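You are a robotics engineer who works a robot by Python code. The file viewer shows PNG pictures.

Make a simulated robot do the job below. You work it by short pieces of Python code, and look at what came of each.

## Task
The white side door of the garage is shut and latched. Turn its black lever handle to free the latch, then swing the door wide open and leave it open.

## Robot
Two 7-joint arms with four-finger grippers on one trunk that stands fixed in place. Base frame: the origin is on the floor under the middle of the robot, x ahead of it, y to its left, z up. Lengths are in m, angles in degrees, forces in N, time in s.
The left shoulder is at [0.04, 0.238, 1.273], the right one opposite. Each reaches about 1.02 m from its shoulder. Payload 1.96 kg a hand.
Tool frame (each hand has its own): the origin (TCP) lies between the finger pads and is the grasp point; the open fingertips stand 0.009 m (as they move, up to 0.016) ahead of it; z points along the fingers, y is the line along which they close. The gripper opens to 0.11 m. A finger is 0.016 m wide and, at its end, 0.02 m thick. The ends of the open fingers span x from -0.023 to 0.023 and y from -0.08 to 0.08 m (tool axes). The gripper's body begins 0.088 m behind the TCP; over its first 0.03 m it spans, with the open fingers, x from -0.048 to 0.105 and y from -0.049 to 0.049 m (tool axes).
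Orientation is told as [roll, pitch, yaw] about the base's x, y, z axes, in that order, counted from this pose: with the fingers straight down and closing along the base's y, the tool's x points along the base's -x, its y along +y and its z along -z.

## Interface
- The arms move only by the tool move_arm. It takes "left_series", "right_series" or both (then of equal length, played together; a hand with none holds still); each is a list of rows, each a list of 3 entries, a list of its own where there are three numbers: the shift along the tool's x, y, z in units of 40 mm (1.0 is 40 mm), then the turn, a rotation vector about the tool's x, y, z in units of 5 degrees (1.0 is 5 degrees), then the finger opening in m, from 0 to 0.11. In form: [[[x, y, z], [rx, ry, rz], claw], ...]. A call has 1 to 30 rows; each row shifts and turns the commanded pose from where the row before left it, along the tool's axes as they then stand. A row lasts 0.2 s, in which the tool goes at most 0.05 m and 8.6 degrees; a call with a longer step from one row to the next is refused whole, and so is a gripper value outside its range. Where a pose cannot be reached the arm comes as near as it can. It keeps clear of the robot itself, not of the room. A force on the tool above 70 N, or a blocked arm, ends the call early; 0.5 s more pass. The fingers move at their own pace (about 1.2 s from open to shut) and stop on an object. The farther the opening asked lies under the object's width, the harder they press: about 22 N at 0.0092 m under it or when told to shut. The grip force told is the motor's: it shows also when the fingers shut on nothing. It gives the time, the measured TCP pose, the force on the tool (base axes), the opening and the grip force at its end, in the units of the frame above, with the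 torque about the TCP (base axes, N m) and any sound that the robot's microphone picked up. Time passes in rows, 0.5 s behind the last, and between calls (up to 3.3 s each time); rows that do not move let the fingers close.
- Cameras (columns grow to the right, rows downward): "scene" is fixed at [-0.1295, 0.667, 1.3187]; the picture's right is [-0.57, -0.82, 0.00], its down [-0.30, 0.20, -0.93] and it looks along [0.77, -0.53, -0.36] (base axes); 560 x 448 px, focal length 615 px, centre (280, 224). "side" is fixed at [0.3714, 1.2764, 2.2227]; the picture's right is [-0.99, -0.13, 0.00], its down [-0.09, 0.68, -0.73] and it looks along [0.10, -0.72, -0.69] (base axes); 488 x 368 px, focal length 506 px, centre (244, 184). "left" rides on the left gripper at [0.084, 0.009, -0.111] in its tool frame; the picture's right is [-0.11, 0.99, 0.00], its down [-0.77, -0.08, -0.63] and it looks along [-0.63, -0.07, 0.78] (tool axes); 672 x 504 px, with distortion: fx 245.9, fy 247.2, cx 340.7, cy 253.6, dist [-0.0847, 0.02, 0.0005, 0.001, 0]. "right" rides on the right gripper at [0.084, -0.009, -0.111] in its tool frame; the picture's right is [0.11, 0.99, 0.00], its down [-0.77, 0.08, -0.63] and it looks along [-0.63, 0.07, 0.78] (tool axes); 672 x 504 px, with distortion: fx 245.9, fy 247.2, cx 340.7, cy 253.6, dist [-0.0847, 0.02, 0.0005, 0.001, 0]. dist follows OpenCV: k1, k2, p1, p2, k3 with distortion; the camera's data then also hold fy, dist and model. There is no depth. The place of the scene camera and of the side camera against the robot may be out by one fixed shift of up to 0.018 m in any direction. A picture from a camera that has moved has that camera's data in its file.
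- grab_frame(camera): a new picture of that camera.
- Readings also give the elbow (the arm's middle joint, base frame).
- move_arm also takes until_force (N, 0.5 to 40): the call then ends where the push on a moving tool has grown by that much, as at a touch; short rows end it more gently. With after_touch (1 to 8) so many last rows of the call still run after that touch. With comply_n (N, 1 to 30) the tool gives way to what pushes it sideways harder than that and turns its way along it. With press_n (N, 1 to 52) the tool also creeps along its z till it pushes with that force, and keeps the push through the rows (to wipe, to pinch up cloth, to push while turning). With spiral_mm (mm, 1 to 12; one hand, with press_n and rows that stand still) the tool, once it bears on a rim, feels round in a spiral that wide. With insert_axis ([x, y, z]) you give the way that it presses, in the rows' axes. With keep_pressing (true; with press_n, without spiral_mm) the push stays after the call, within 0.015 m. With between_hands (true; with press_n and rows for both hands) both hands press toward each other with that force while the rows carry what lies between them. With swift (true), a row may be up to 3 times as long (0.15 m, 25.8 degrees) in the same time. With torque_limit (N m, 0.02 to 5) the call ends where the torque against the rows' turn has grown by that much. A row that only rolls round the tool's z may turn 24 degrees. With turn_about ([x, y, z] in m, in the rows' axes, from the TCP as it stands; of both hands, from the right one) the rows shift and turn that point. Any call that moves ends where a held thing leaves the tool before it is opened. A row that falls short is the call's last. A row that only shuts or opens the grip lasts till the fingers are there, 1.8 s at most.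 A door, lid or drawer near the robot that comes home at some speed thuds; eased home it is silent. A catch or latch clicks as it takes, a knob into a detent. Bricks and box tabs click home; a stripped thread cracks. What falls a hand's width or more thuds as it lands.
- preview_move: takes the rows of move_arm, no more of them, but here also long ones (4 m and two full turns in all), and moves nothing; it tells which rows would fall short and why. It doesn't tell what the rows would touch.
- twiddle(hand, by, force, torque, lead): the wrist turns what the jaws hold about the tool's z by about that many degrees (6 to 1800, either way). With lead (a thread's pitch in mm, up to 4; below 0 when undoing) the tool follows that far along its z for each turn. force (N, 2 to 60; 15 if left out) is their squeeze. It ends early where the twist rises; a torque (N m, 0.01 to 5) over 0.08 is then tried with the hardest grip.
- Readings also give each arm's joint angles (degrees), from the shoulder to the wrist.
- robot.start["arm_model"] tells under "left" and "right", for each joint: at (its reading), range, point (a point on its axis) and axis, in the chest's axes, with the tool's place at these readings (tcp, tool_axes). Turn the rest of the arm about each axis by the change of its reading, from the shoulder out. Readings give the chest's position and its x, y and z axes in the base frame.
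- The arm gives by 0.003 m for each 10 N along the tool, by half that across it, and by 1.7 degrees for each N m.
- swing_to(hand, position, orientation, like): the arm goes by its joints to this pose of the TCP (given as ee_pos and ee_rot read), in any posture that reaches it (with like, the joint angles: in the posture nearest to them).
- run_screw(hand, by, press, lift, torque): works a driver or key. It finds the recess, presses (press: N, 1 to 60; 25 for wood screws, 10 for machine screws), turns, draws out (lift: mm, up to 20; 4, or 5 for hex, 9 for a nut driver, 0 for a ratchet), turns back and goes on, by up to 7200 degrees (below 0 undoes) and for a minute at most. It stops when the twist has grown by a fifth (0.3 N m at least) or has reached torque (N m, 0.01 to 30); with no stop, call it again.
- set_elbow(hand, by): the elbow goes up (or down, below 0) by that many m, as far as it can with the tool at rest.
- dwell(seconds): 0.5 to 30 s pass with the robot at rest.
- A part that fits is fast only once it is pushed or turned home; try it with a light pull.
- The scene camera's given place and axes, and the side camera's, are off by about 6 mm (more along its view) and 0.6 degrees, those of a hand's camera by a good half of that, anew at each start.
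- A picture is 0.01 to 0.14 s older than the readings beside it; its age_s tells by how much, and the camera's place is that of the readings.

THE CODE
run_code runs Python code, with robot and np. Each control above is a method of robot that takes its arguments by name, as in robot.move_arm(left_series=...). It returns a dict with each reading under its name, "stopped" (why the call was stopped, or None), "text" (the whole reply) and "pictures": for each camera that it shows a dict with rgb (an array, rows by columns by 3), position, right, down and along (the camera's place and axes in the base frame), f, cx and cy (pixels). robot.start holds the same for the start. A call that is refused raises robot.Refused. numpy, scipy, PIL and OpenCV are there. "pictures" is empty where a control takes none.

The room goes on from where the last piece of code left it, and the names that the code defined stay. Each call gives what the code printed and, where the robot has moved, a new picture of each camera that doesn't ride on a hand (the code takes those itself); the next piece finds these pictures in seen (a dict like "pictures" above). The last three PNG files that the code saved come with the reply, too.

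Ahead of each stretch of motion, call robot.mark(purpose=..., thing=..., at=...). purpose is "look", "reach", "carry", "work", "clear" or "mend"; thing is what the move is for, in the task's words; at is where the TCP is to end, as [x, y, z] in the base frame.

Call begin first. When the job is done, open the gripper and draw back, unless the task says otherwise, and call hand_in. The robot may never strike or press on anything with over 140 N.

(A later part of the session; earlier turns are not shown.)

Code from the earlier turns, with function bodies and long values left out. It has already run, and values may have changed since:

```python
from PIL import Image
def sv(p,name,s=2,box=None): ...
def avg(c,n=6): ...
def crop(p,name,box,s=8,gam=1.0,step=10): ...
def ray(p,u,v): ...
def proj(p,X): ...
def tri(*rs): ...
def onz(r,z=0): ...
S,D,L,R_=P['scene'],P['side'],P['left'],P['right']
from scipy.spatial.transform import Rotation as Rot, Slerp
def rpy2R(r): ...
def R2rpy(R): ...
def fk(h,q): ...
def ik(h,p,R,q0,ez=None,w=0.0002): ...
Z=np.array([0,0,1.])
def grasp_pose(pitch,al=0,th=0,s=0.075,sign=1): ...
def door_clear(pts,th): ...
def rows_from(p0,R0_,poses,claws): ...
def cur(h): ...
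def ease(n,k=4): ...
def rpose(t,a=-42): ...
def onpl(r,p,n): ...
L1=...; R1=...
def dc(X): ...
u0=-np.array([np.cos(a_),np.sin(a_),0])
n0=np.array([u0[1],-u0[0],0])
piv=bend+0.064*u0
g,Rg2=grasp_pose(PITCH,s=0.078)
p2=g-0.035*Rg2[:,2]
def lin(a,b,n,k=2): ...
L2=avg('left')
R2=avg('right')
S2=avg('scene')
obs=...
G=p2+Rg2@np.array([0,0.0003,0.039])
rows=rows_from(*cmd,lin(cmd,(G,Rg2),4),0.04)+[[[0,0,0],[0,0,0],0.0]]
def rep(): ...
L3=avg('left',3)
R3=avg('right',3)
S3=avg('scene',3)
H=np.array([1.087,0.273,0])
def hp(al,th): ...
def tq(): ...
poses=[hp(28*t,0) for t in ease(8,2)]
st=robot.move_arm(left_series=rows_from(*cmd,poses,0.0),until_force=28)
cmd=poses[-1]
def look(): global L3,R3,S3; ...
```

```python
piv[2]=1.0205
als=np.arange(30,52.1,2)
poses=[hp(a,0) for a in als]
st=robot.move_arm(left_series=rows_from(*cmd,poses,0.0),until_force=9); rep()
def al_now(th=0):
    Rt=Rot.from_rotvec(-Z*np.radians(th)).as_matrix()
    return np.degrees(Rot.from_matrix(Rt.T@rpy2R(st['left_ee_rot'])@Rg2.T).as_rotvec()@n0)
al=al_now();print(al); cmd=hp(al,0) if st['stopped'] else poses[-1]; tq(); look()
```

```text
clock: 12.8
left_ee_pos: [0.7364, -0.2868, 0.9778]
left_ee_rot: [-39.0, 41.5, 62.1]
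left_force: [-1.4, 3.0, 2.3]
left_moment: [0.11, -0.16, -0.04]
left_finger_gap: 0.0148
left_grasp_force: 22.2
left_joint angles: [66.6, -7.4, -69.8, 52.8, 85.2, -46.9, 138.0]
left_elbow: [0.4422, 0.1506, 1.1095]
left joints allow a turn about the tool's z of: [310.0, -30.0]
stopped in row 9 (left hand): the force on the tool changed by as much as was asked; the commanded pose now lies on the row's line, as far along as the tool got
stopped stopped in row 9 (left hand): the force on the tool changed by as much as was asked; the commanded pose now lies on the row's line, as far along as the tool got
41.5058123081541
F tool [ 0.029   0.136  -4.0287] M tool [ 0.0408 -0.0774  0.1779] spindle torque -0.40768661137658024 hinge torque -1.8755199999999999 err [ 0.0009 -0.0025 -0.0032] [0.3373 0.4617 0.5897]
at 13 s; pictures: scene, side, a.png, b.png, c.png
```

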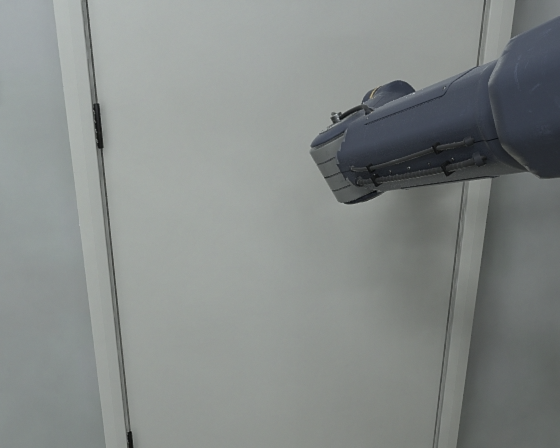

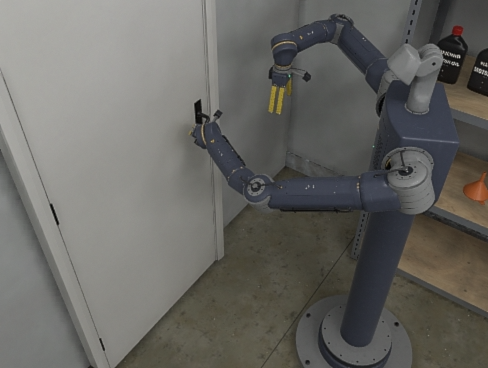

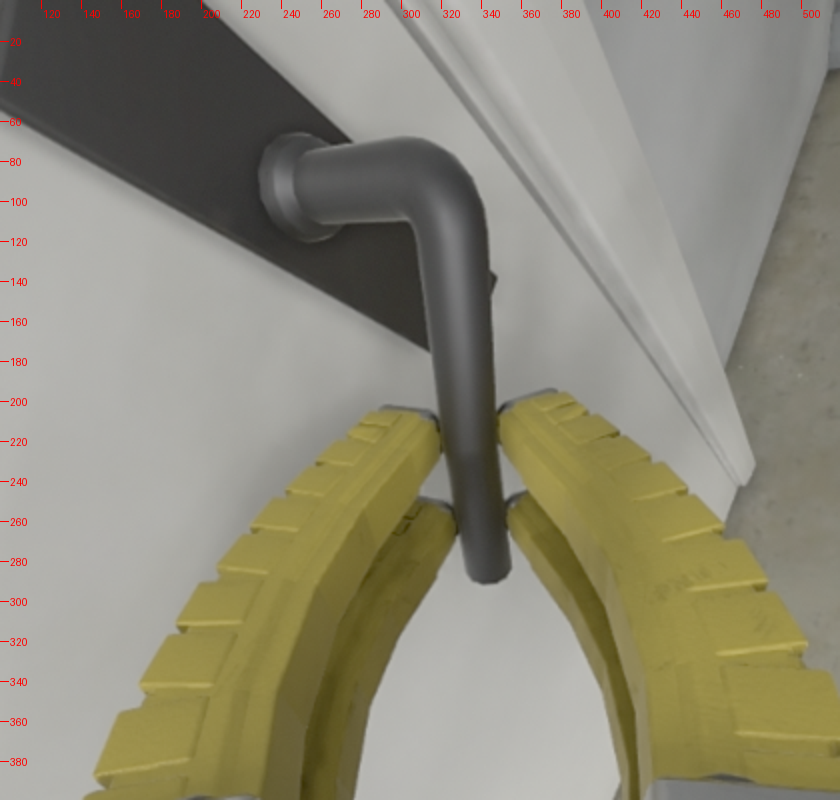

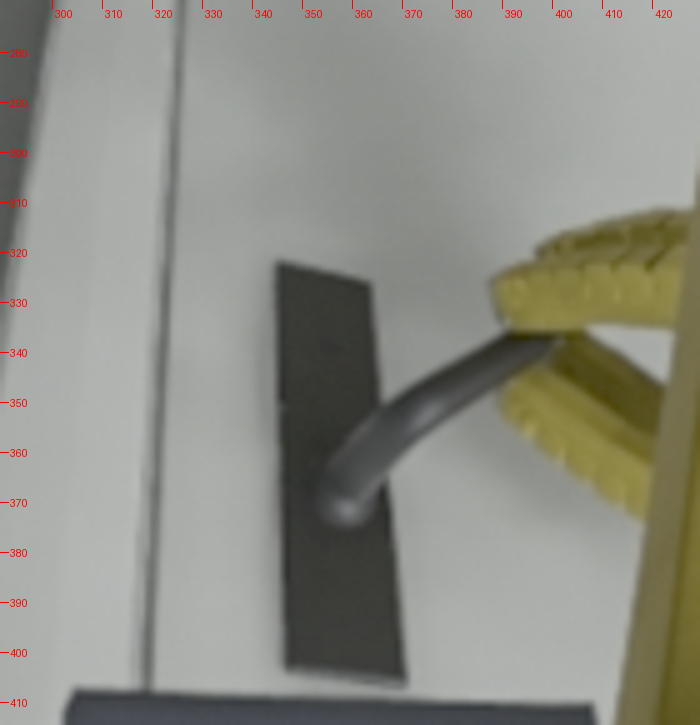

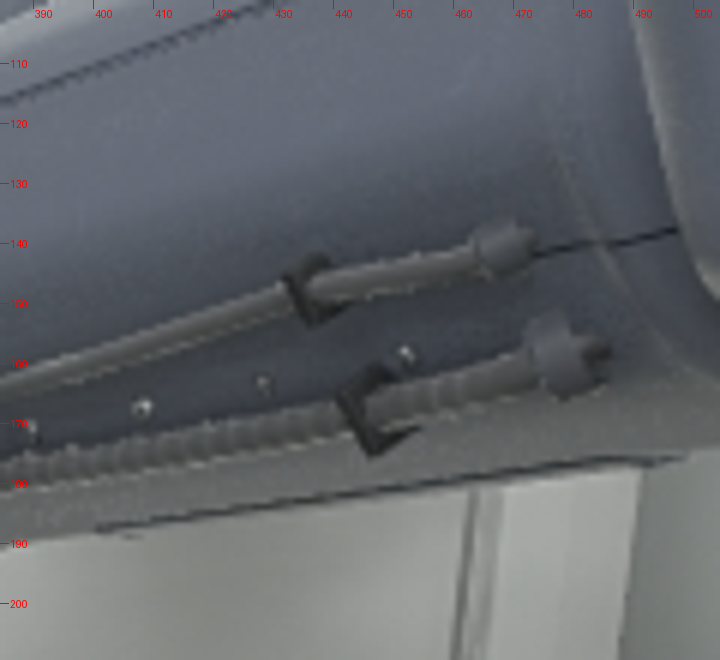

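```python
poses=[hp(al+min(1,3*t)*1.0,4.5*t) for t in ease(8,2)]
robot.mark(purpose='work',thing='white side door',at=poses[-1][0].tolist())
st=robot.move_arm(left_series=rows_from(*cmd,poses,0.0),until_force=22); rep()
cmd=poses[-1]; tq(); print(al_now(4.5)); look()
```

```text
clock: 15.4
left_ee_pos: [0.693, -0.2583, 0.9775]
left_ee_rot: [-39.4, 42.5, 57.4]
left_force: [0.9, 0.9, 3.8]
left_moment: [0.14, -0.26, -0.06]
left_finger_gap: 0.0143
left_grasp_force: 22.4
left_joint angles: [63.9, -0.1, -70.4, 66.9, 85.0, -49.1, 141.2]
left_elbow: [0.4416, 0.2075, 1.087]
left joints allow a turn about the tool's z of: [310.0, -30.0]
stopped None
F tool [ 1.6507 -2.5226 -2.6404] M tool [ 0.0653 -0.1097  0.2729] spindle torque -0.5643096192081386 hinge torque 0.06356999999999996 err [ 0.0015 -0.0028 -0.0037] [0.5892 0.5486 0.6941]
42.509566956406964
at 15 s; pictures: scene, side, a.png, b.png, c.png
```

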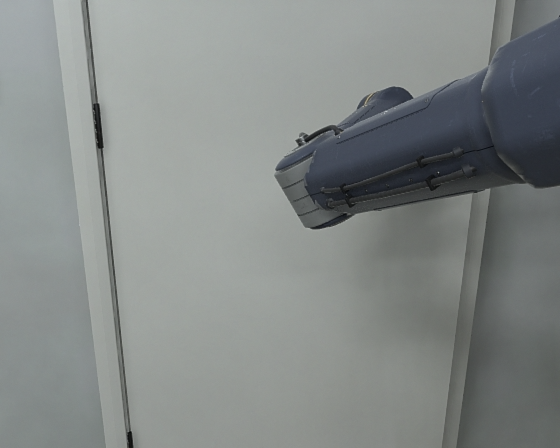

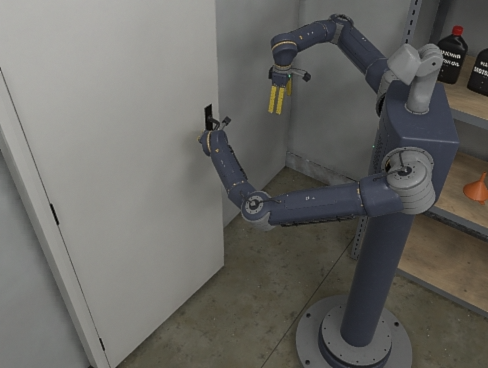

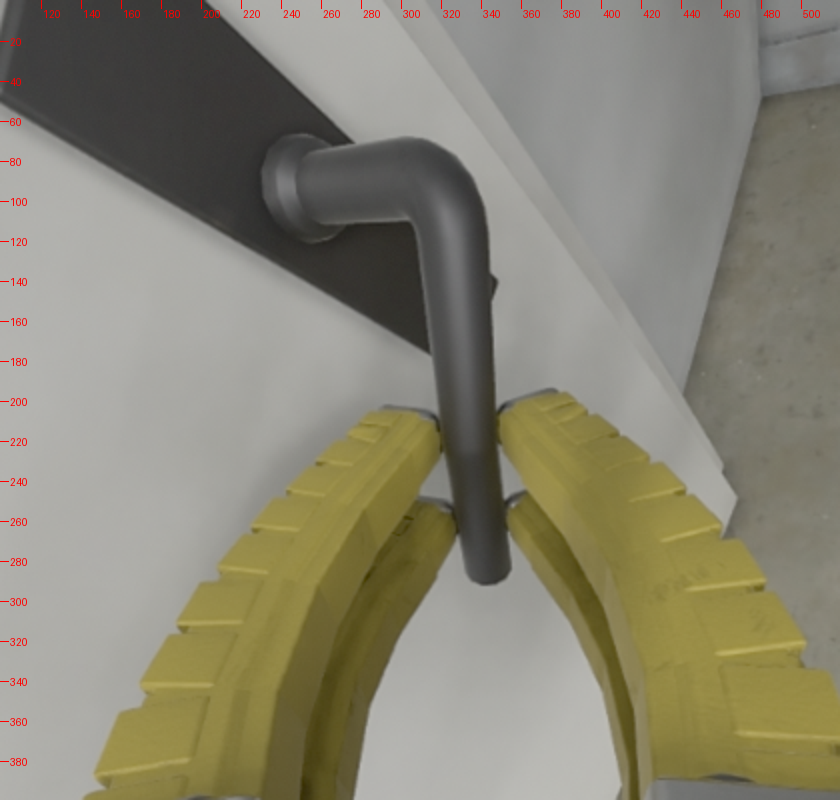

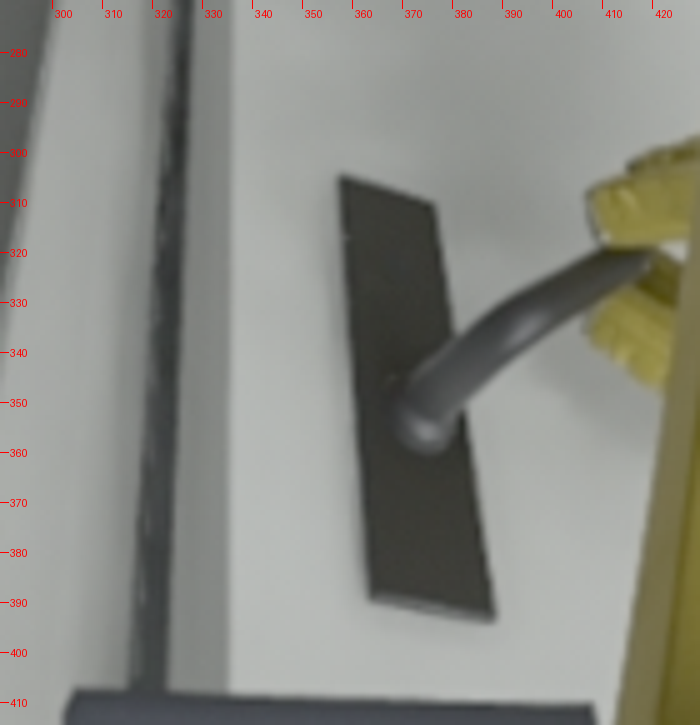

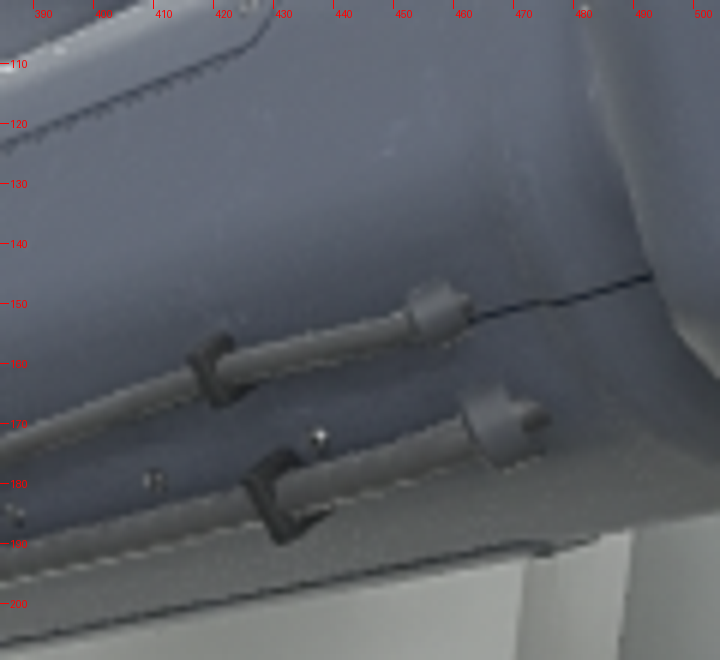

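```python
al0=al+1
def alf(th): 
    s=np.clip((th-5)/(27-5),0,1); return 2+(al0-2)*(1-(3*s*s-2*s**3))
ths=4.5+(36-4.5)*ease(20,4)
poses=[hp(alf(t),t) for t in ths]
ext=[hp(2,t) for t in (45,55,65,72,78,82,84,86,88)]
pv=robot.preview_move(left_series=rows_from(*cmd,poses+ext,0.0));print(pv['text'])
pv=robot.preview_move(left_series=rows_from(*cmd,poses,0.0));print(pv['text'])
def state():
    p=np.array(st['left_ee_pos']);d=p-H;d0=G-H
    th=np.degrees(np.arctan2(d0[1],d0[0])-np.arctan2(d[1],d[0]))%360
    Rt=Rot.from_rotvec(-Z*np.radians(th)).as_matrix();F=np.array(st['left_force'])
    print('th',th,'r',np.hypot(*d[:2]),'r0',np.hypot(*d0[:2]),'F(u,n,z)',F@(Rt@u0),F@(Rt@n0),F[2],'al',al_now(th),'perr',p-cmd[0],'rerr(base)',np.degrees(Rot.from_matrix(rpy2R(st['left_ee_rot'])@cmd[1].T).as_rotvec()))
    print('clear',door_clear(fk('left',np.array(st['left_joint angles']))[2],th)); return th
if 'every row' in pv['text']:
    robot.mark(purpose='work',thing='white side door',at=poses[-1][0].tolist())
    st=robot.move_arm(left_series=rows_from(*cmd,poses,0.0)); rep(); cmd=poses[-1]; state()
    L3=avg('left',3);R3=avg('right',3);crop(L3,'a.png',(0,0,672,504),1.3,0.7,50);crop(R3,'b.png',(0,0,672,504),1.3,0.7,50)
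```

```text
left hand would fall short: row 28, 29 (row 28: joint 5 at its end (1 is at the shoulder); short by 0.023 m and 2.0 degrees; another posture of the arm reaches the last pose)
every row is in reach
clock: 19.7
left_ee_pos: [0.4857, 0.0341, 1.0233]
left_ee_rot: [-38.8, 2.2, 26.8]
left_force: [-2.5, -1.2, 1.2]
left_moment: [-0.04, 0.02, 0.01]
left_finger_gap: 0.0135
left_grasp_force: 23.2
left_joint angles: [73.6, 41.4, -82.7, 130.4, 81.8, -69.8, 138.2]
left_elbow: [0.381, 0.5057, 1.1761]
left joints allow a turn about the tool's z of: [360.0, -30.0]
stopped None
th 36.17513953166712 r 0.6470200151463631 r0 0.6477965671161325 F(u,n,z) 2.7723887769793443 0.06213267480944679 1.2 al 2.2008348619289677 perr [-0.0002  0.002  -0.0016] rerr(base) [-0.8033 -0.184  -0.2707]
clear [0.4641 0.4148 0.2032]
at 20 s; pictures: scene, side, a.png, b.png
```

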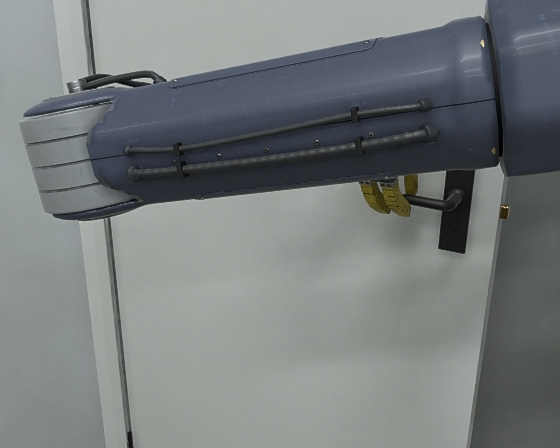

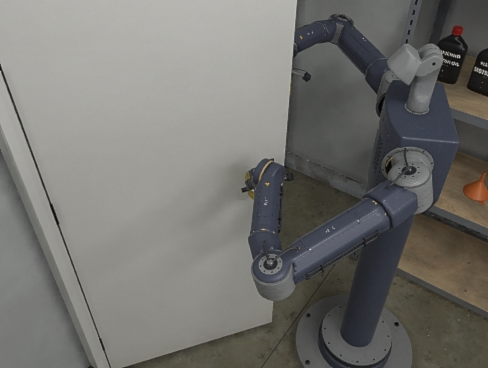

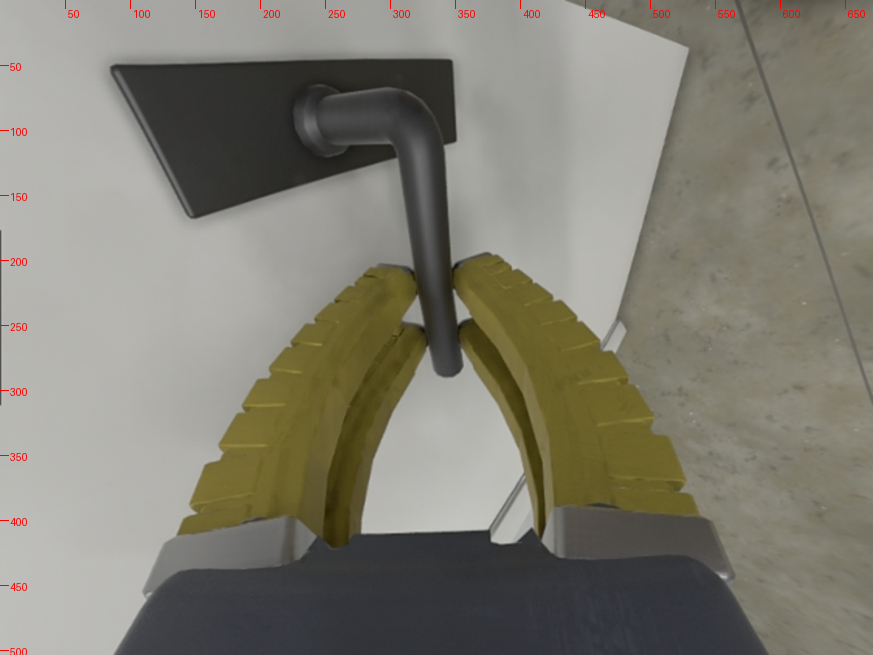

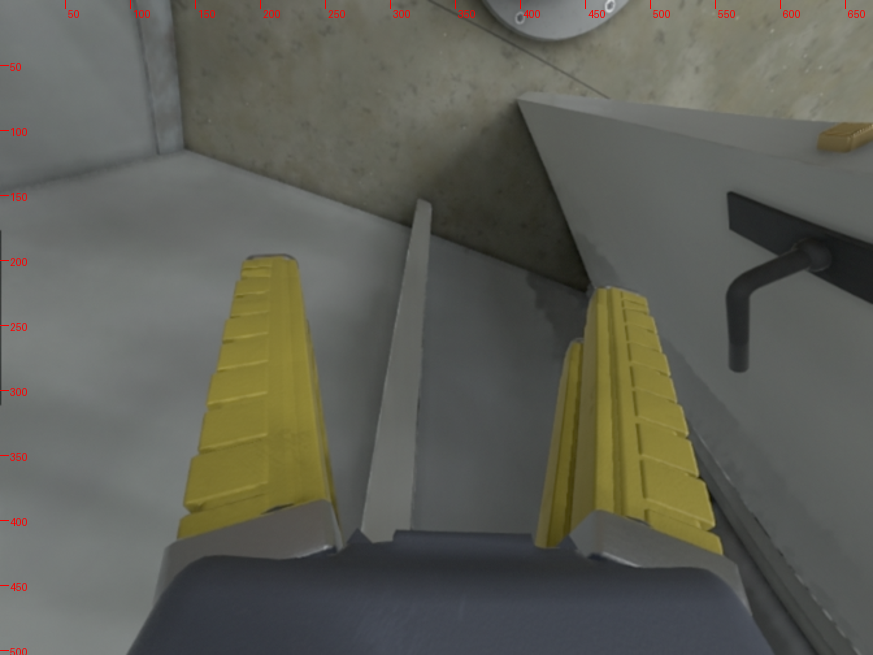

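```python
def retreat(th):
    p,R=hp(1,th); Rt=Rot.from_rotvec(-Z*np.radians(th)).as_matrix();u=Rt@u0;n=Rt@n0
    out=[]
    for back,du,dp,dy in [(0.015,0,1,0),(0.035,0.008,4,0),(0.06,0.04,8,4),(0.08,0.10,14,10),(0.09,0.17,20,16),(0.09,0.24,26,20)]:
        Rn=Rot.from_rotvec(Z*np.radians(dy)).as_matrix()@R@Rot.from_rotvec([-np.radians(dp),0,0]).as_matrix()
        out.append((p-back*R[:,2]+du*u,Rn))
    return out
for TH in (80,82,84,85):
    seq=[hp(1,t) for t in (42,48,54,60,66,71,75,78,TH)]+retreat(TH)
    pv=robot.preview_move(left_series=rows_from(*cmd,seq,0.0));print(TH,pv['text'])
    q=np.array(st['left_joint angles'])
    for i,(p,R) in enumerate(seq):
        q,e=ik('left',p,R,q)
        if i>=6: pts=fk('left',q)[2]; print('  ',i+1,p.round(3),R[:,2].round(2),q.round(0),round(e,4),pts[3].round(2),door_clear(pts,[75,78,TH][min(i-6,2)]).round(3))
```

```text
80 every row is in reach
   7 [0.468 0.464 1.026] [-0.14 -0.6  -0.79] [  69.   77.  -75.   94.  155. -102.   33.] 0.0 [0.16 0.66 1.24] [0.199 0.229 0.2  ]
   8 [0.479 0.496 1.026] [-0.17 -0.59 -0.79] [  71.   76.  -75.   86.  159. -110.   30.] 0.0 [0.18 0.66 1.23] [0.187 0.195 0.186]
   9 [0.487 0.517 1.026] [-0.19 -0.59 -0.79] [  72.   74.  -76.   81.  161. -115.   28.] 0.0 [0.19 0.66 1.23] [0.177 0.172 0.167]
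   10 [0.49  0.526 1.038] [-0.19 -0.57 -0.8 ] [  73.   74.  -76.   80.  162. -118.   29.] 0.0 [0.19 0.66 1.24] [0.176 0.173 0.17 ]
   11 [0.486 0.54  1.054] [-0.18 -0.53 -0.83] [  75.   75.  -76.   81.  161. -120.   32.] 0.0 [0.18 0.66 1.25] [0.182 0.178 0.173]
   12 [0.46  0.564 1.074] [-0.13 -0.48 -0.87] [  77.   80.  -75.   86.  158. -120.   35.] 0.0 [0.14 0.67 1.26] [0.208 0.199 0.182]
   13 [0.407 0.593 1.089] [-0.06 -0.4  -0.91] [  78.   89.  -74.   94.  153. -117.   39.] 0.0 [0.08 0.68 1.28] [0.249 0.239 0.187]
   14 [0.342 0.619 1.097] [-0.02 -0.31 -0.95] [  78.   99.  -74.  103.  149. -114.   42.] 0.0 [0.   0.68 1.29] [0.286 0.288 0.185]
   15 [0.275 0.64  1.097] [-0.01 -0.21 -0.98] [  79.  109.  -76.  111.  144. -113.   43.] 0.0 [-0.07  0.67  1.3 ] [0.315 0.338 0.187]
82 every row is in reach
   7 [0.468 0.464 1.026] [-0.14 -0.6  -0.79] [  69.   77.  -75.   94.  155. -102.   33.] 0.0 [0.16 0.66 1.24] [0.199 0.229 0.2  ]
   8 [0.479 0.496 1.026] [-0.17 -0.59 -0.79] [  71.   76.  -75.   86.  159. -110.   30.] 0.0 [0.18 0.66 1.23] [0.187 0.195 0.186]
   9 [0.496 0.538 1.026] [-0.21 -0.58 -0.79] [  73.   72.  -76.   75.  163. -121.   26.] 0.0 [0.2  0.65 1.23] [0.163 0.147 0.146]
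   10 [0.499 0.547 1.038] [-0.21 -0.56 -0.8 ] [  75.   72.  -77.   74.  164. -123.   28.] 0.0 [0.2  0.65 1.24] [0.162 0.147 0.148]
   11 [0.496 0.561 1.054] [-0.19 -0.52 -0.83] [  77.   73.  -76.   75.  163. -125.   30.] 0.0 [0.2  0.65 1.25] [0.168 0.153 0.152]
   12 [0.471 0.586 1.074] [-0.14 -0.48 -0.87] [  78.   78.  -76.   79.  160. -125.   33.] 0.0 [0.16 0.67 1.26] [0.197 0.176 0.165]
   13 [0.418 0.617 1.089] [-0.08 -0.4  -0.91] [  79.   87.  -75.   88.  155. -121.   36.] 0.0 [0.09 0.68 1.27] [0.243 0.219 0.177]
   14 [0.354 0.645 1.097] [-0.03 -0.31 -0.95] [  80.   97.  -75.   97.  150. -118.   39.] 0.0 [0.02 0.68 1.29] [0.287 0.272 0.183]
   15 [0.288 0.668 1.097] [-0.01 -0.21 -0.98] [  81.  106.  -77.  104.  144. -116.   39.] 0.0 [-0.05  0.67  1.3 ] [0.321 0.324 0.187]
84 left hand would fall short: row 9, 10, 11 (row 9: joint 5 at its end (1 is at the shoulder); short by 0.011 m and 1.0 degrees; another posture of the arm reaches the last pose)
   7 [0.468 0.464 1.026] [-0.14 -0.6  -0.79] [  69.   77.  -75.   94.  155. -102.   33.] 0.0 [0.16 0.66 1.24] [0.199 0.229 0.2  ]
   8 [0.479 0.496 1.026] [-0.17 -0.59 -0.79] [  71.   76.  -75.   86.  159. -110.   30.] 0.0 [0.18 0.66 1.23] [0.187 0.195 0.186]
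   9 [0.506 0.559 1.026] [-0.23 -0.57 -0.79] [  63.   69.  -60.   69.  164. -134.   32.] 0.0031 [0.21 0.64 1.2 ] [0.147 0.118 0.12 ]
   10 [0.509 0.567 1.038] [-0.23 -0.56 -0.8 ] [  66.   69.  -62.   68.  164. -134.   32.] 0.0055 [0.22 0.64 1.21] [0.146 0.119 0.121]
   11 [0.506 0.581 1.054] [-0.21 -0.52 -0.83] [  72.   70.  -68.   68.  164. -134.   31.] 0.0023 [0.21 0.65 1.23] [0.151 0.125 0.127]
   12 [0.482 0.607 1.074] [-0.16 -0.47 -0.87] [  73.   75.  -67.   73.  162. -133.   34.] 0.0 [0.18 0.66 1.25] [0.182 0.151 0.144]
   13 [0.431 0.64  1.089] [-0.09 -0.4  -0.91] [  72.   85.  -67.   82.  156. -128.   35.] 0.0 [0.11 0.68 1.26] [0.234 0.198 0.165]
   14 [0.368 0.67  1.097] [-0.04 -0.31 -0.95] [  72.   95.  -68.   90.  151. -121.   34.] 0.0 [0.04 0.68 1.29] [0.285 0.255 0.179]
   15 [0.302 0.695 1.097] [-0.02 -0.21 -0.98] [  74.  104.  -72.   98.  145. -116.   33.] 0.0 [-0.03  0.68  1.3 ] [0.324 0.31  0.187]
85 left hand would fall short: row 9, 10, 11 (row 9: joint 5 at its end (1 is at the shoulder); short by 0.023 m and 2.0 degrees; another posture of the arm reaches the last pose)
   7 [0.468 0.464 1.026] [-0.14 -0.6  -0.79] [  69.   77.  -75.   94.  155. -102.   33.] 0.0 [0.16 0.66 1.24] [0.199 0.229 0.2  ]
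   8 [0.479 0.496 1.026] [-0.17 -0.59 -0.79] [  71.   76.  -75.   86.  159. -110.   30.] 0.0 [0.18 0.66 1.23] [0.187 0.195 0.186]
   9 [0.511 0.569 1.026] [-0.24 -0.57 -0.79] [  64.   68.  -60.   66.  164. -136.   31.] 0.0068 [0.22 0.64 1.2 ] [0.139 0.105 0.107]
   10 [0.514 0.577 1.038] [-0.24 -0.55 -0.8 ] [  67.   68.  -62.   66.  164. -136.   31.] 0.0091 [0.22 0.64 1.21] [0.138 0.106 0.109]
   11 [0.512 0.591 1.054] [-0.22 -0.51 -0.83] [  73.   69.  -68.   65.  164. -136.   30.] 0.0056 [0.22 0.64 1.23] [0.142 0.112 0.114]
   12 [0.488 0.618 1.074] [-0.17 -0.47 -0.87] [  74.   74.  -68.   69.  163. -136.   33.] 0.0 [0.19 0.66 1.25] [0.173 0.138 0.133]
   13 [0.437 0.651 1.089] [-0.1  -0.39 -0.91] [  74.   83.  -67.   78.  157. -130.   34.] 0.0 [0.12 0.67 1.26] [0.228 0.187 0.157]
   14 [0.375 0.683 1.097] [-0.05 -0.31 -0.95] [  73.   93.  -69.   87.  151. -124.   33.] 0.0 [0.05 0.68 1.28] [0.282 0.246 0.176]
   15 [0.31  0.709 1.097] [-0.02 -0.21 -0.98] [  75.  103.  -72.   94.  145. -118.   31.] 0.0 [-0.02  0.68  1.3 ] [0.325 0.302 0.187]
at 20 s; pictures: scene, side
```

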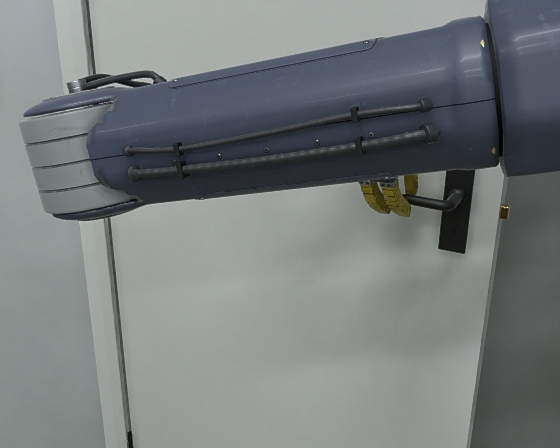

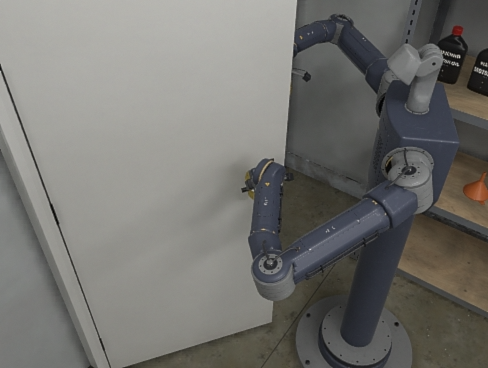

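```python
def hq(th,dp=None):
    s=np.clip((th-45)/(84-45),0,1)
    p,R=hp(2-1.5*np.clip((th-36)/30,0,1),th)
    return p,R@Rot.from_rotvec([-np.radians(8*s if dp is None else dp),0,0]).as_matrix()
def retreat(pose,th):
    p,R=pose; Rt=Rot.from_rotvec(-Z*np.radians(th)).as_matrix();u=Rt@u0
    out=[]
    for back,du,dp,dy in [(0.015,0,0,0),(0.035,0.008,1,0),(0.06,0.04,3,3),(0.08,0.10,7,8),(0.09,0.16,10,12)]:
        Rn=Rot.from_rotvec(Z*np.radians(dy)).as_matrix()@R@Rot.from_rotvec([-np.radians(dp),0,0]).as_matrix()
        out.append((p-back*R[:,2]+du*u,Rn))
    return out
for TH in (84,85,86,87):
    seq=[hq(t) for t in (42,48,54,60,66,71,75,78,82,TH)]+retreat(hq(TH),TH)
    pv=robot.preview_move(left_series=rows_from(*cmd,seq,0.0));print(TH,pv['text'])
ths=36+(79-36)*ease(24,5)
poses=[hq(t) for t in ths]
pv=robot.preview_move(left_series=rows_from(*cmd,poses,0.0));print(pv['text'])
if 'every row' in pv['text']:
    robot.mark(purpose='work',thing='white side door',at=poses[-1][0].tolist())
    st=robot.move_arm(left_series=rows_from(*cmd,poses,0.0)); rep(); cmd=poses[-1]; state()
    L3=avg('left',3);R3=avg('right',3);crop(L3,'a.png',(0,0,672,504),1.3,0.7,50);crop(R3,'b.png',(0,0,672,504),1.3,0.7,50)
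```

```text
84 every row is in reach
85 every row is in reach
86 every row is in reach
87 every row is in reach
every row is in reach
clock: 24.8
left_ee_pos: [0.486, 0.5115, 1.0229]
left_ee_rot: [-31.5, 0.4, -15.7]
left_force: [-0.7, -0.2, 3.7]
left_moment: [0.03, 0.16, 0.06]
left_finger_gap: 0.0154
left_grasp_force: 21.5
left_joint angles: [75.1, 75.9, -79.5, 87.4, 152.6, -108.3, 29.0]
left_elbow: [0.1768, 0.6618, 1.2453]
left joints allow a turn about the tool's z of: [240.0, -150.0]
stopped None
th 79.48844179502629 r 0.6465935740478712 r0 0.6477965671161325 F(u,n,z) 0.6151300520016824 -0.38937773321597036 3.7 al 0.4386163842669641 perr [ 0.0031  0.0047 -0.0041] rerr(base) [-0.4837  0.0329  0.2037]
clear [0.1859 0.1747 0.1631]
at 25 s; pictures: scene, side, a.png, b.png
```

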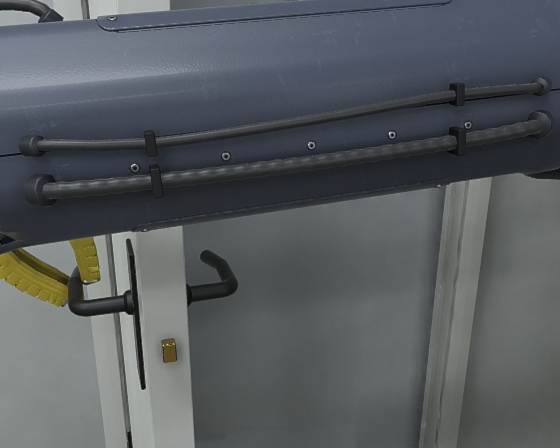

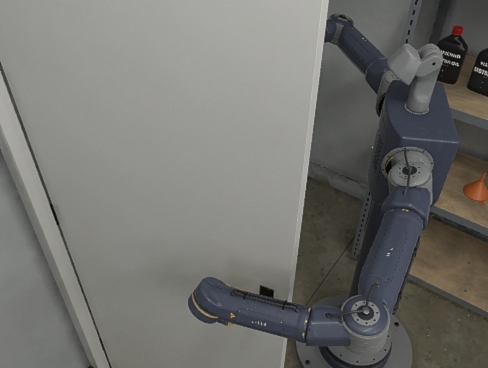

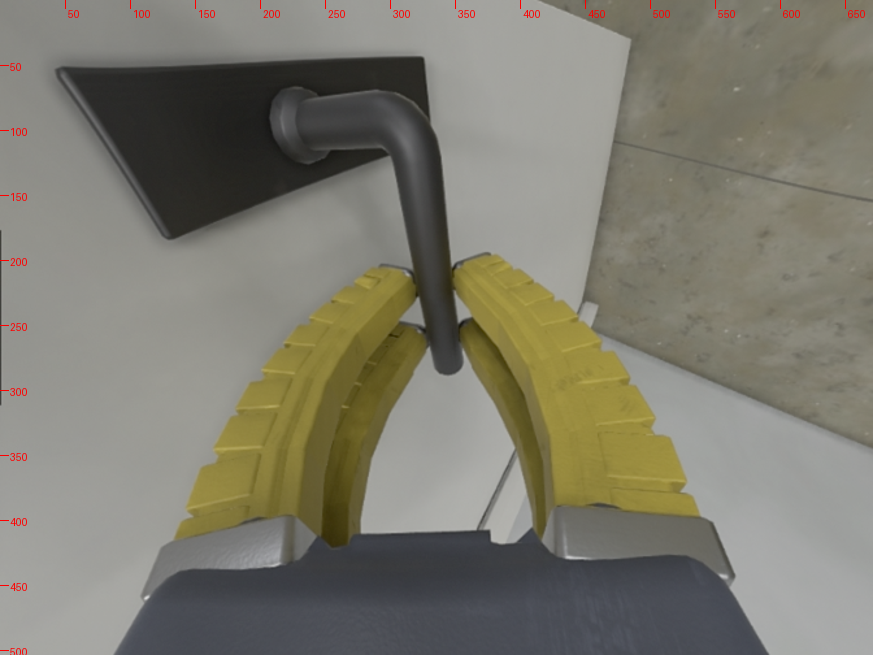

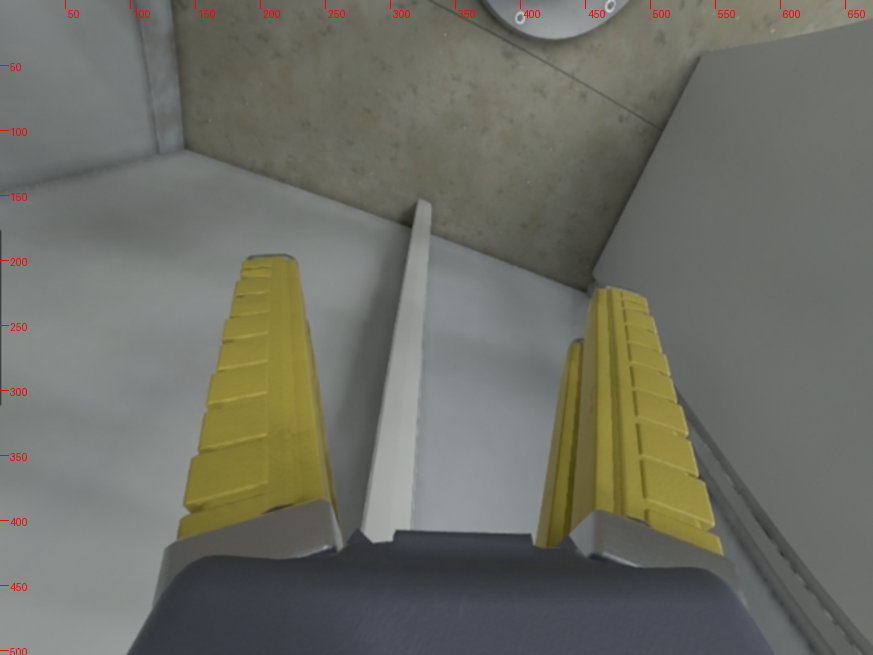

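```python
ts=ease(7,3)
poses=[]
for t in ts:
    p,R=hq(79+6.7*t); poses.append((p+Z*0.0045*t,R))
q,e=ik('left',*poses[-1],np.array(st['left_joint angles'])); cl=door_clear(fk('left',q)[2],85.7);print(q,cl)
pv=robot.preview_move(left_series=rows_from(*cmd,poses+retreat(poses[-1],86),0.0));print(pv['text'])
if 'every row' in pv['text'] and cl.min()>0.09:
    robot.mark(purpose='work',thing='white side door',at=poses[-1][0].tolist())
    st=robot.move_arm(left_series=rows_from(*cmd,poses,0.0)); rep(); cmd=poses[-1]; state()
    L3=avg('left',3);R3=avg('right',3);S3=avg('scene',3);D3=avg('side',3);crop(L3,'a.png',(0,0,672,504),1.3,0.7,50)
```

```text
[  78.8722   70.4222  -80.6409   70.2769  157.6523 -123.8029   22.0692] [0.1465 0.1002 0.0982]
every row is in reach
clock: 26.7
left_ee_pos: [0.5165, 0.5785, 1.0274]
left_ee_rot: [-30.4, -0.1, -23.2]
left_force: [-0.9, 1.5, -0.3]
left_moment: [-0.03, -0.08, -0.11]
left_finger_gap: 0.0133
left_grasp_force: 22.5
left_joint angles: [77.8, 69.9, -79.5, 68.6, 157.7, -124.3, 20.6]
left_elbow: [0.2198, 0.6436, 1.2405]
left joints allow a turn about the tool's z of: [220.0, -160.0]
stopped None
th 86.01218776387776 r 0.6471479738050642 r0 0.6477965671161325 F(u,n,z) 1.4129721895936878 1.0312660139046665 -0.3 al -0.11894154408551855 perr [ 0.0022  0.0028 -0.0041] rerr(base) [-0.6019 -0.3971 -0.5986]
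clear [0.1429 0.0967 0.0953]
at 27 s; pictures: scene, side, a.png
```

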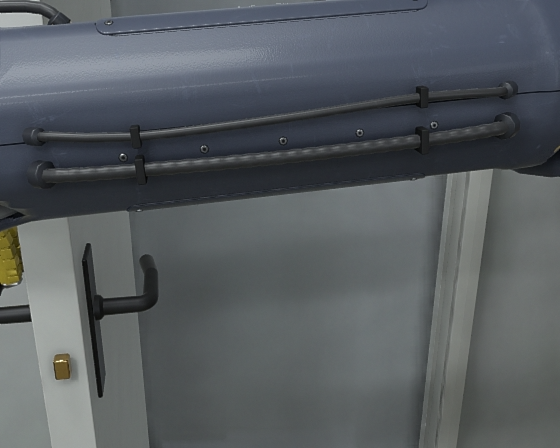

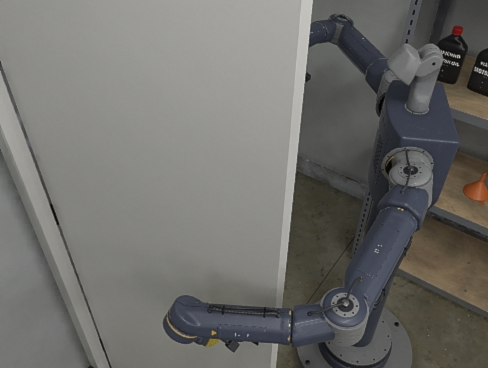

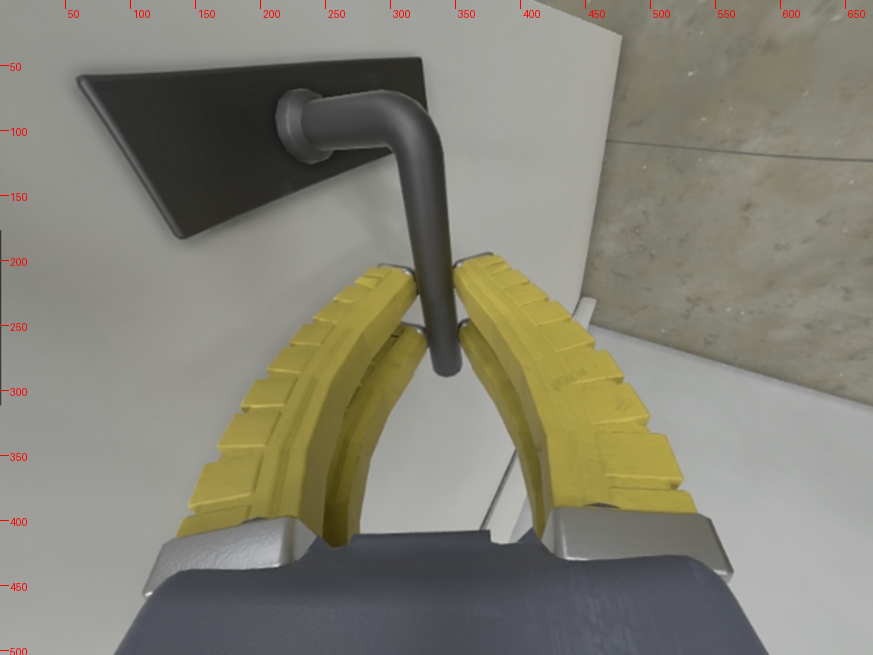

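```python
from scipy.interpolate import PchipInterpolator
p,R=cmd; Rt=Rot.from_rotvec(-Z*np.radians(86)).as_matrix();u=Rt@u0;n=Rt@n0
key=np.array([(0,0,0,0,0,0.038),(0.015,0,0,0,0,0.038),(0.035,0.008,0,1,0,0.038),(0.06,0.04,0.005,3,3,0.038),(0.08,0.10,0.03,8,8,0.07),(0.09,0.19,0.07,14,14,0.11)])
pos=lambda k:p-k[0]*R[:,2]+k[1]*u+k[2]*n
s=np.r_[0,np.cumsum([np.linalg.norm(pos(key[i+1])-pos(key[i])) for i in range(len(key)-1)])]
f=PchipInterpolator(s/s[-1],key)
ks=[f(min(1,t)) for t in ease(12,5)]
poses=[(pos(k),Rot.from_rotvec(Z*np.radians(k[4])).as_matrix()@R@Rot.from_rotvec([-np.radians(k[3]),0,0]).as_matrix()) for k in ks]
q=np.array(st['left_joint angles']);mc=1
for pp in poses:
    q,e=ik('left',*pp,q);cl=door_clear(fk('left',q)[2],86);mc=min(mc,cl.min())
print(mc,q,fk('left',q)[2][3],poses[-1][0])
rows=[[[0,0,0],[0,0,0],0.038]]+rows_from(*cmd,poses,[min(0.11,k[5]) for k in ks])
pv=robot.preview_move(left_series=rows);print(pv['text'])
if 'every row' in pv['text'] and mc>0.09:
    robot.mark(purpose='clear',thing='black lever handle',at=poses[-1][0].tolist())
    st=robot.move_arm(left_series=rows); rep(); cmd=poses[-1]
    L4=avg('left',3);R4=avg('right',3);S4=avg('scene',3);D4=avg('side',3);crop(L4,'a.png',(0,0,672,504),1.3,0.7,50);crop(R4,'b.png',(0,0,672,504),1.3,0.7,50)
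```

```text
0.09491498697625582 [  87.7746   88.6874  -78.6219   70.8777  151.443  -134.3362   26.4488] [0.0828 0.6804 1.2787] [0.3845 0.7554 1.1094]
every row is in reach
clock: 30.2
left_ee_pos: [0.389, 0.7595, 1.1007]
left_ee_rot: [-16.3, -0.1, -8.9]
left_force: [0.8, 0.3, 0.4]
left_moment: [-0.01, -0.01, 0.0]
left_finger_gap: 0.1088
left_grasp_force: 0.2
left_joint angles: [84.7, 88.1, -76.6, 69.0, 150.5, -132.6, 23.5]
left_elbow: [0.0872, 0.6799, 1.2753]
left joints allow a turn about the tool's z of: [190.0, -150.0]
heard: thud
stopped None
at 30 s; pictures: scene, side, a.png, b.png
```

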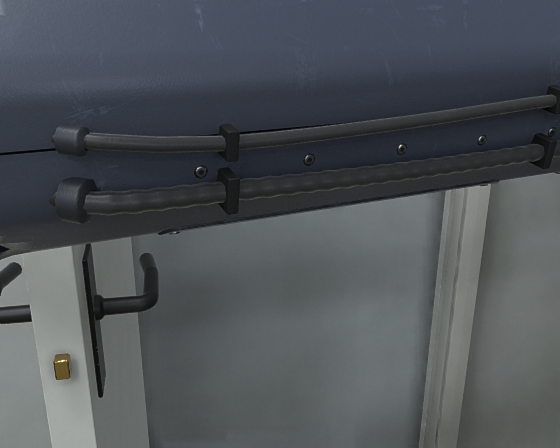

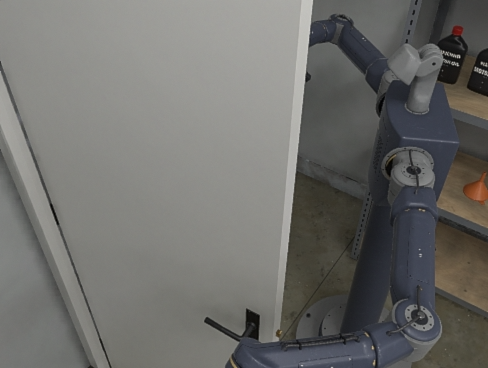

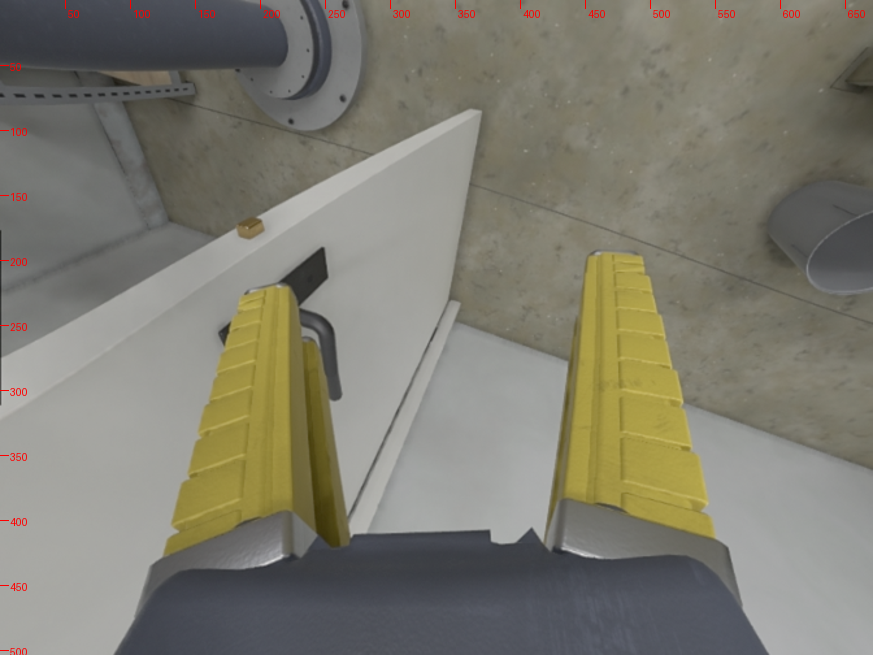

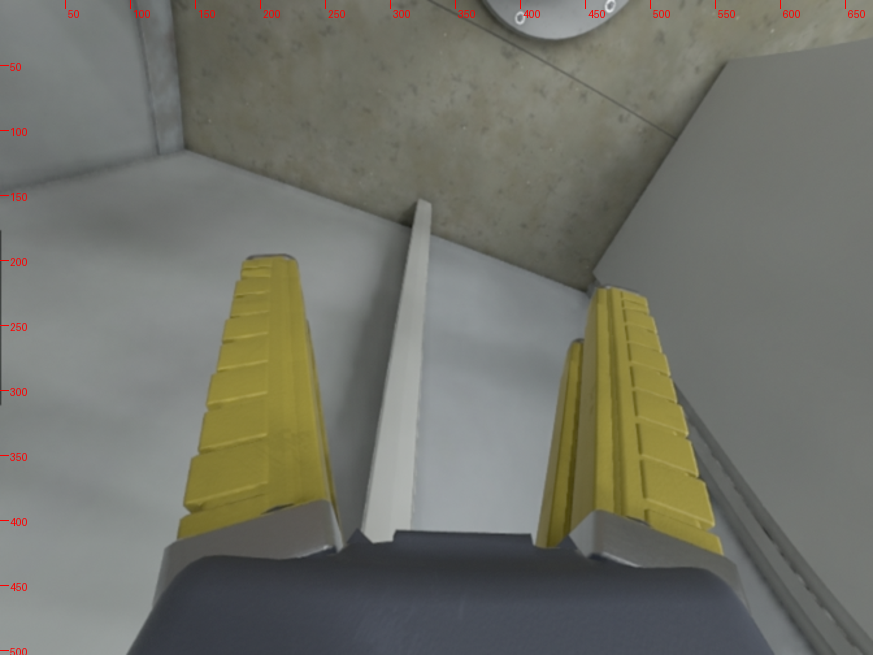

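```python
st=robot.dwell(seconds=3); print(st['text'])
D5=avg('side');S5=avg('scene',3);L5=avg('left',3)
def latch(p):
    a=p['rgb'][330:400,30:100]; m=(a[...,0]-a[...,2])>35; y,x=np.nonzero(m); return x.mean()+30,y.mean()+330
print('latch px',latch(S3),latch(S4),latch(S5))
A=onz(ray(L5,370,86),0.01);B=onz(ray(L5,347,231),0.01);d=A-B
print('door angle',np.degrees(np.arctan2(d@n0,d@u0)))
print('bucket rim centre expected px',proj(L5,[0.834,1.5202,0.2751]))
Image.fromarray(np.hstack([D['rgb'][:,340:],D5['rgb'][:,340:]]).astype(np.uint8)).resize((888,1104),Image.BICUBIC).save('a.png')
crop(L5,'b.png',(0,0,672,504),1.5,0.7,50)
```

```text
clock: 33.2
left_ee_pos: [0.3881, 0.7583, 1.1005]
left_ee_rot: [-16.3, -0.1, -8.9]
left_force: [0.4, -0.6, 0.0]
left_mean force: [0.04, 0.08, 0.11]
left_moment: [0.0, 0.01, 0.0]
left_finger_gap: 0.1088
left_grasp_force: 0.1
left_joint angles: [84.7, 88.1, -76.6, 69.1, 150.5, -132.7, 23.6]
left_elbow: [0.0872, 0.6799, 1.2753]
right_ee_pos: [0.431, -0.3602, 1.1109]
right_ee_rot: [0.3, -0.1, -12.0]
right_force: [-0.7, 0.5, 0.8]
right_mean force: [0.09, -0.08, 0.08]
right_moment: [0.01, 0.01, 0.02]
right_finger_gap: 0.1097
right_grasp_force: 0.0
right_joint angles: [92.4, 68.7, -81.4, 127.8, -124.0, 120.9, -149.8]
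right_elbow: [0.2306, -0.6382, 1.286]
chest position: [0.0001, 0.0004, 1.2738]
chest axes: [[1.0, 0.0, 0.0], [0.0, 1.0, 0.0], [0.0, 0.0, 1.0]]
latch px (np.float64(61.56965944272446), np.float64(366.44272445820434)) (np.float64(61.65732087227414), np.float64(366.4080996884735)) (np.float64(61.6375), np.float64(366.4125))
door angle 84.9253345104475
bucket rim centre expected px [673.6211 191.9397]
at 33 s; pictures: scene, side, a.png, b.png
```

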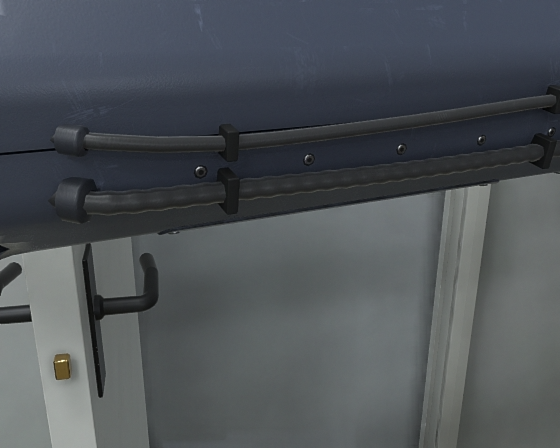

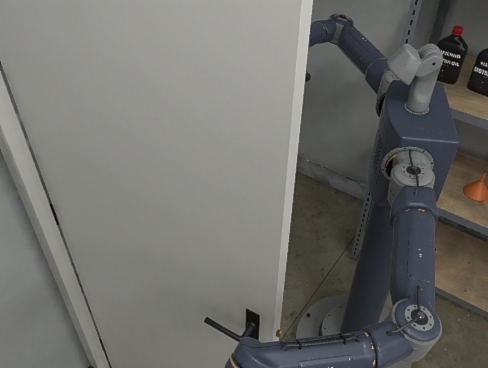

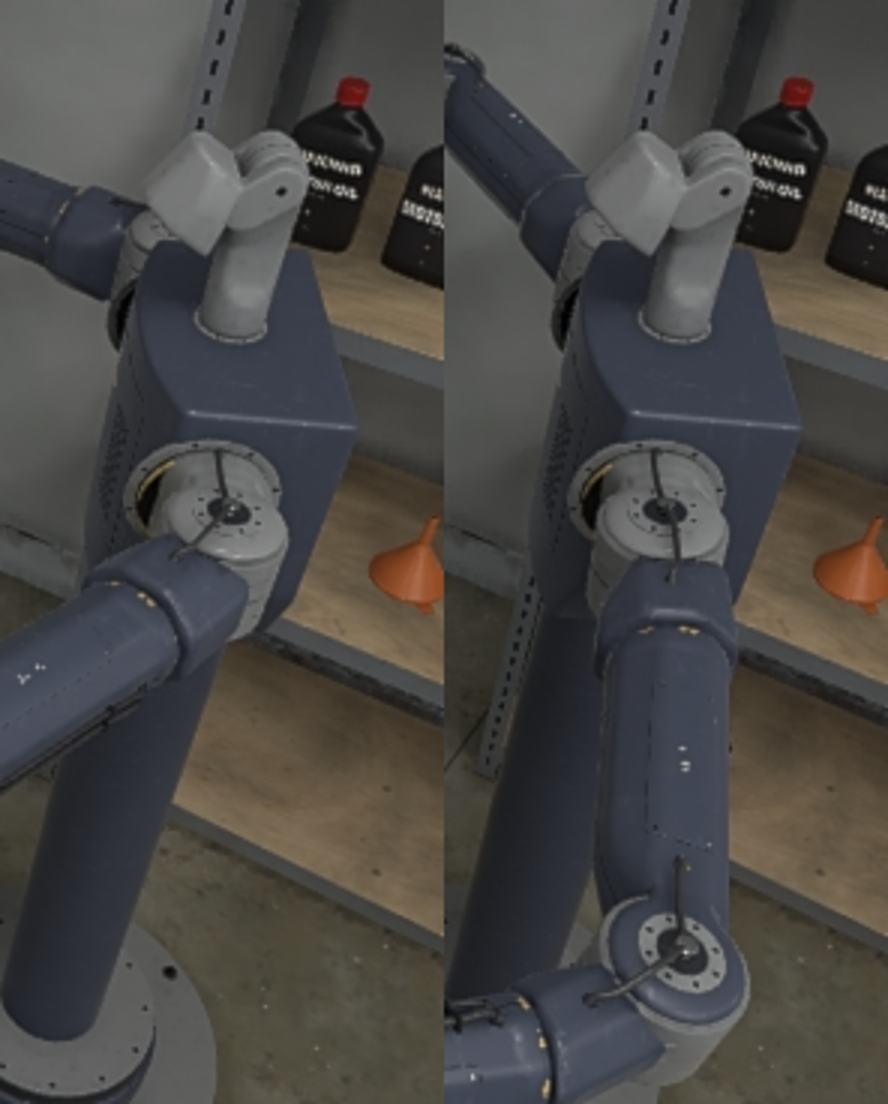

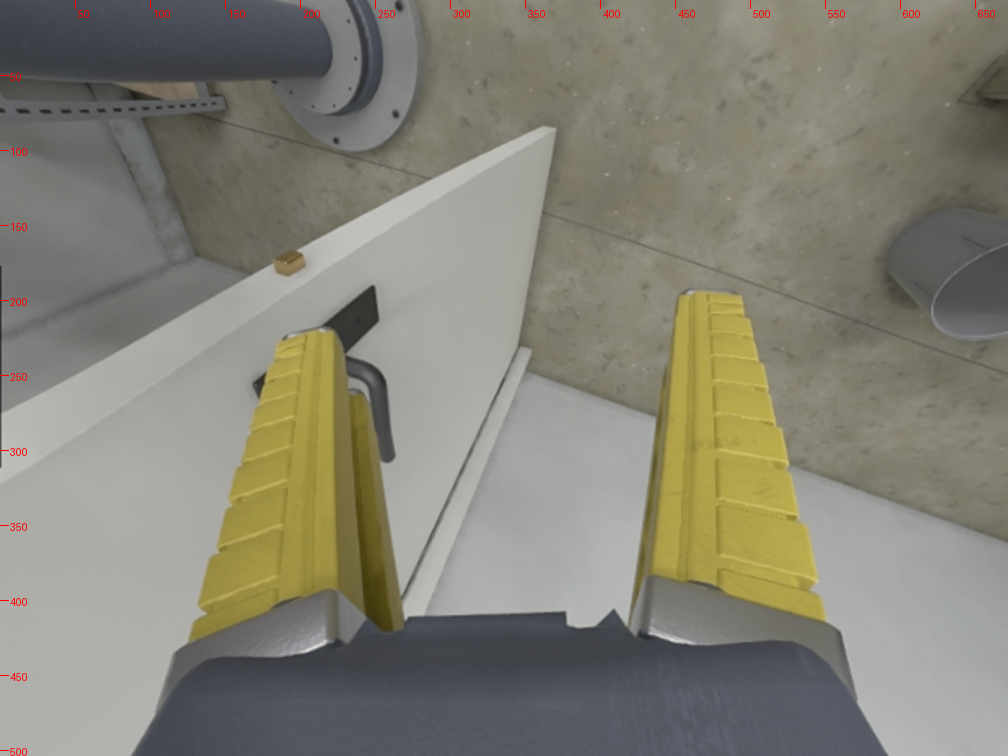

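Request:
hand_in()

```text
Handed in.
```

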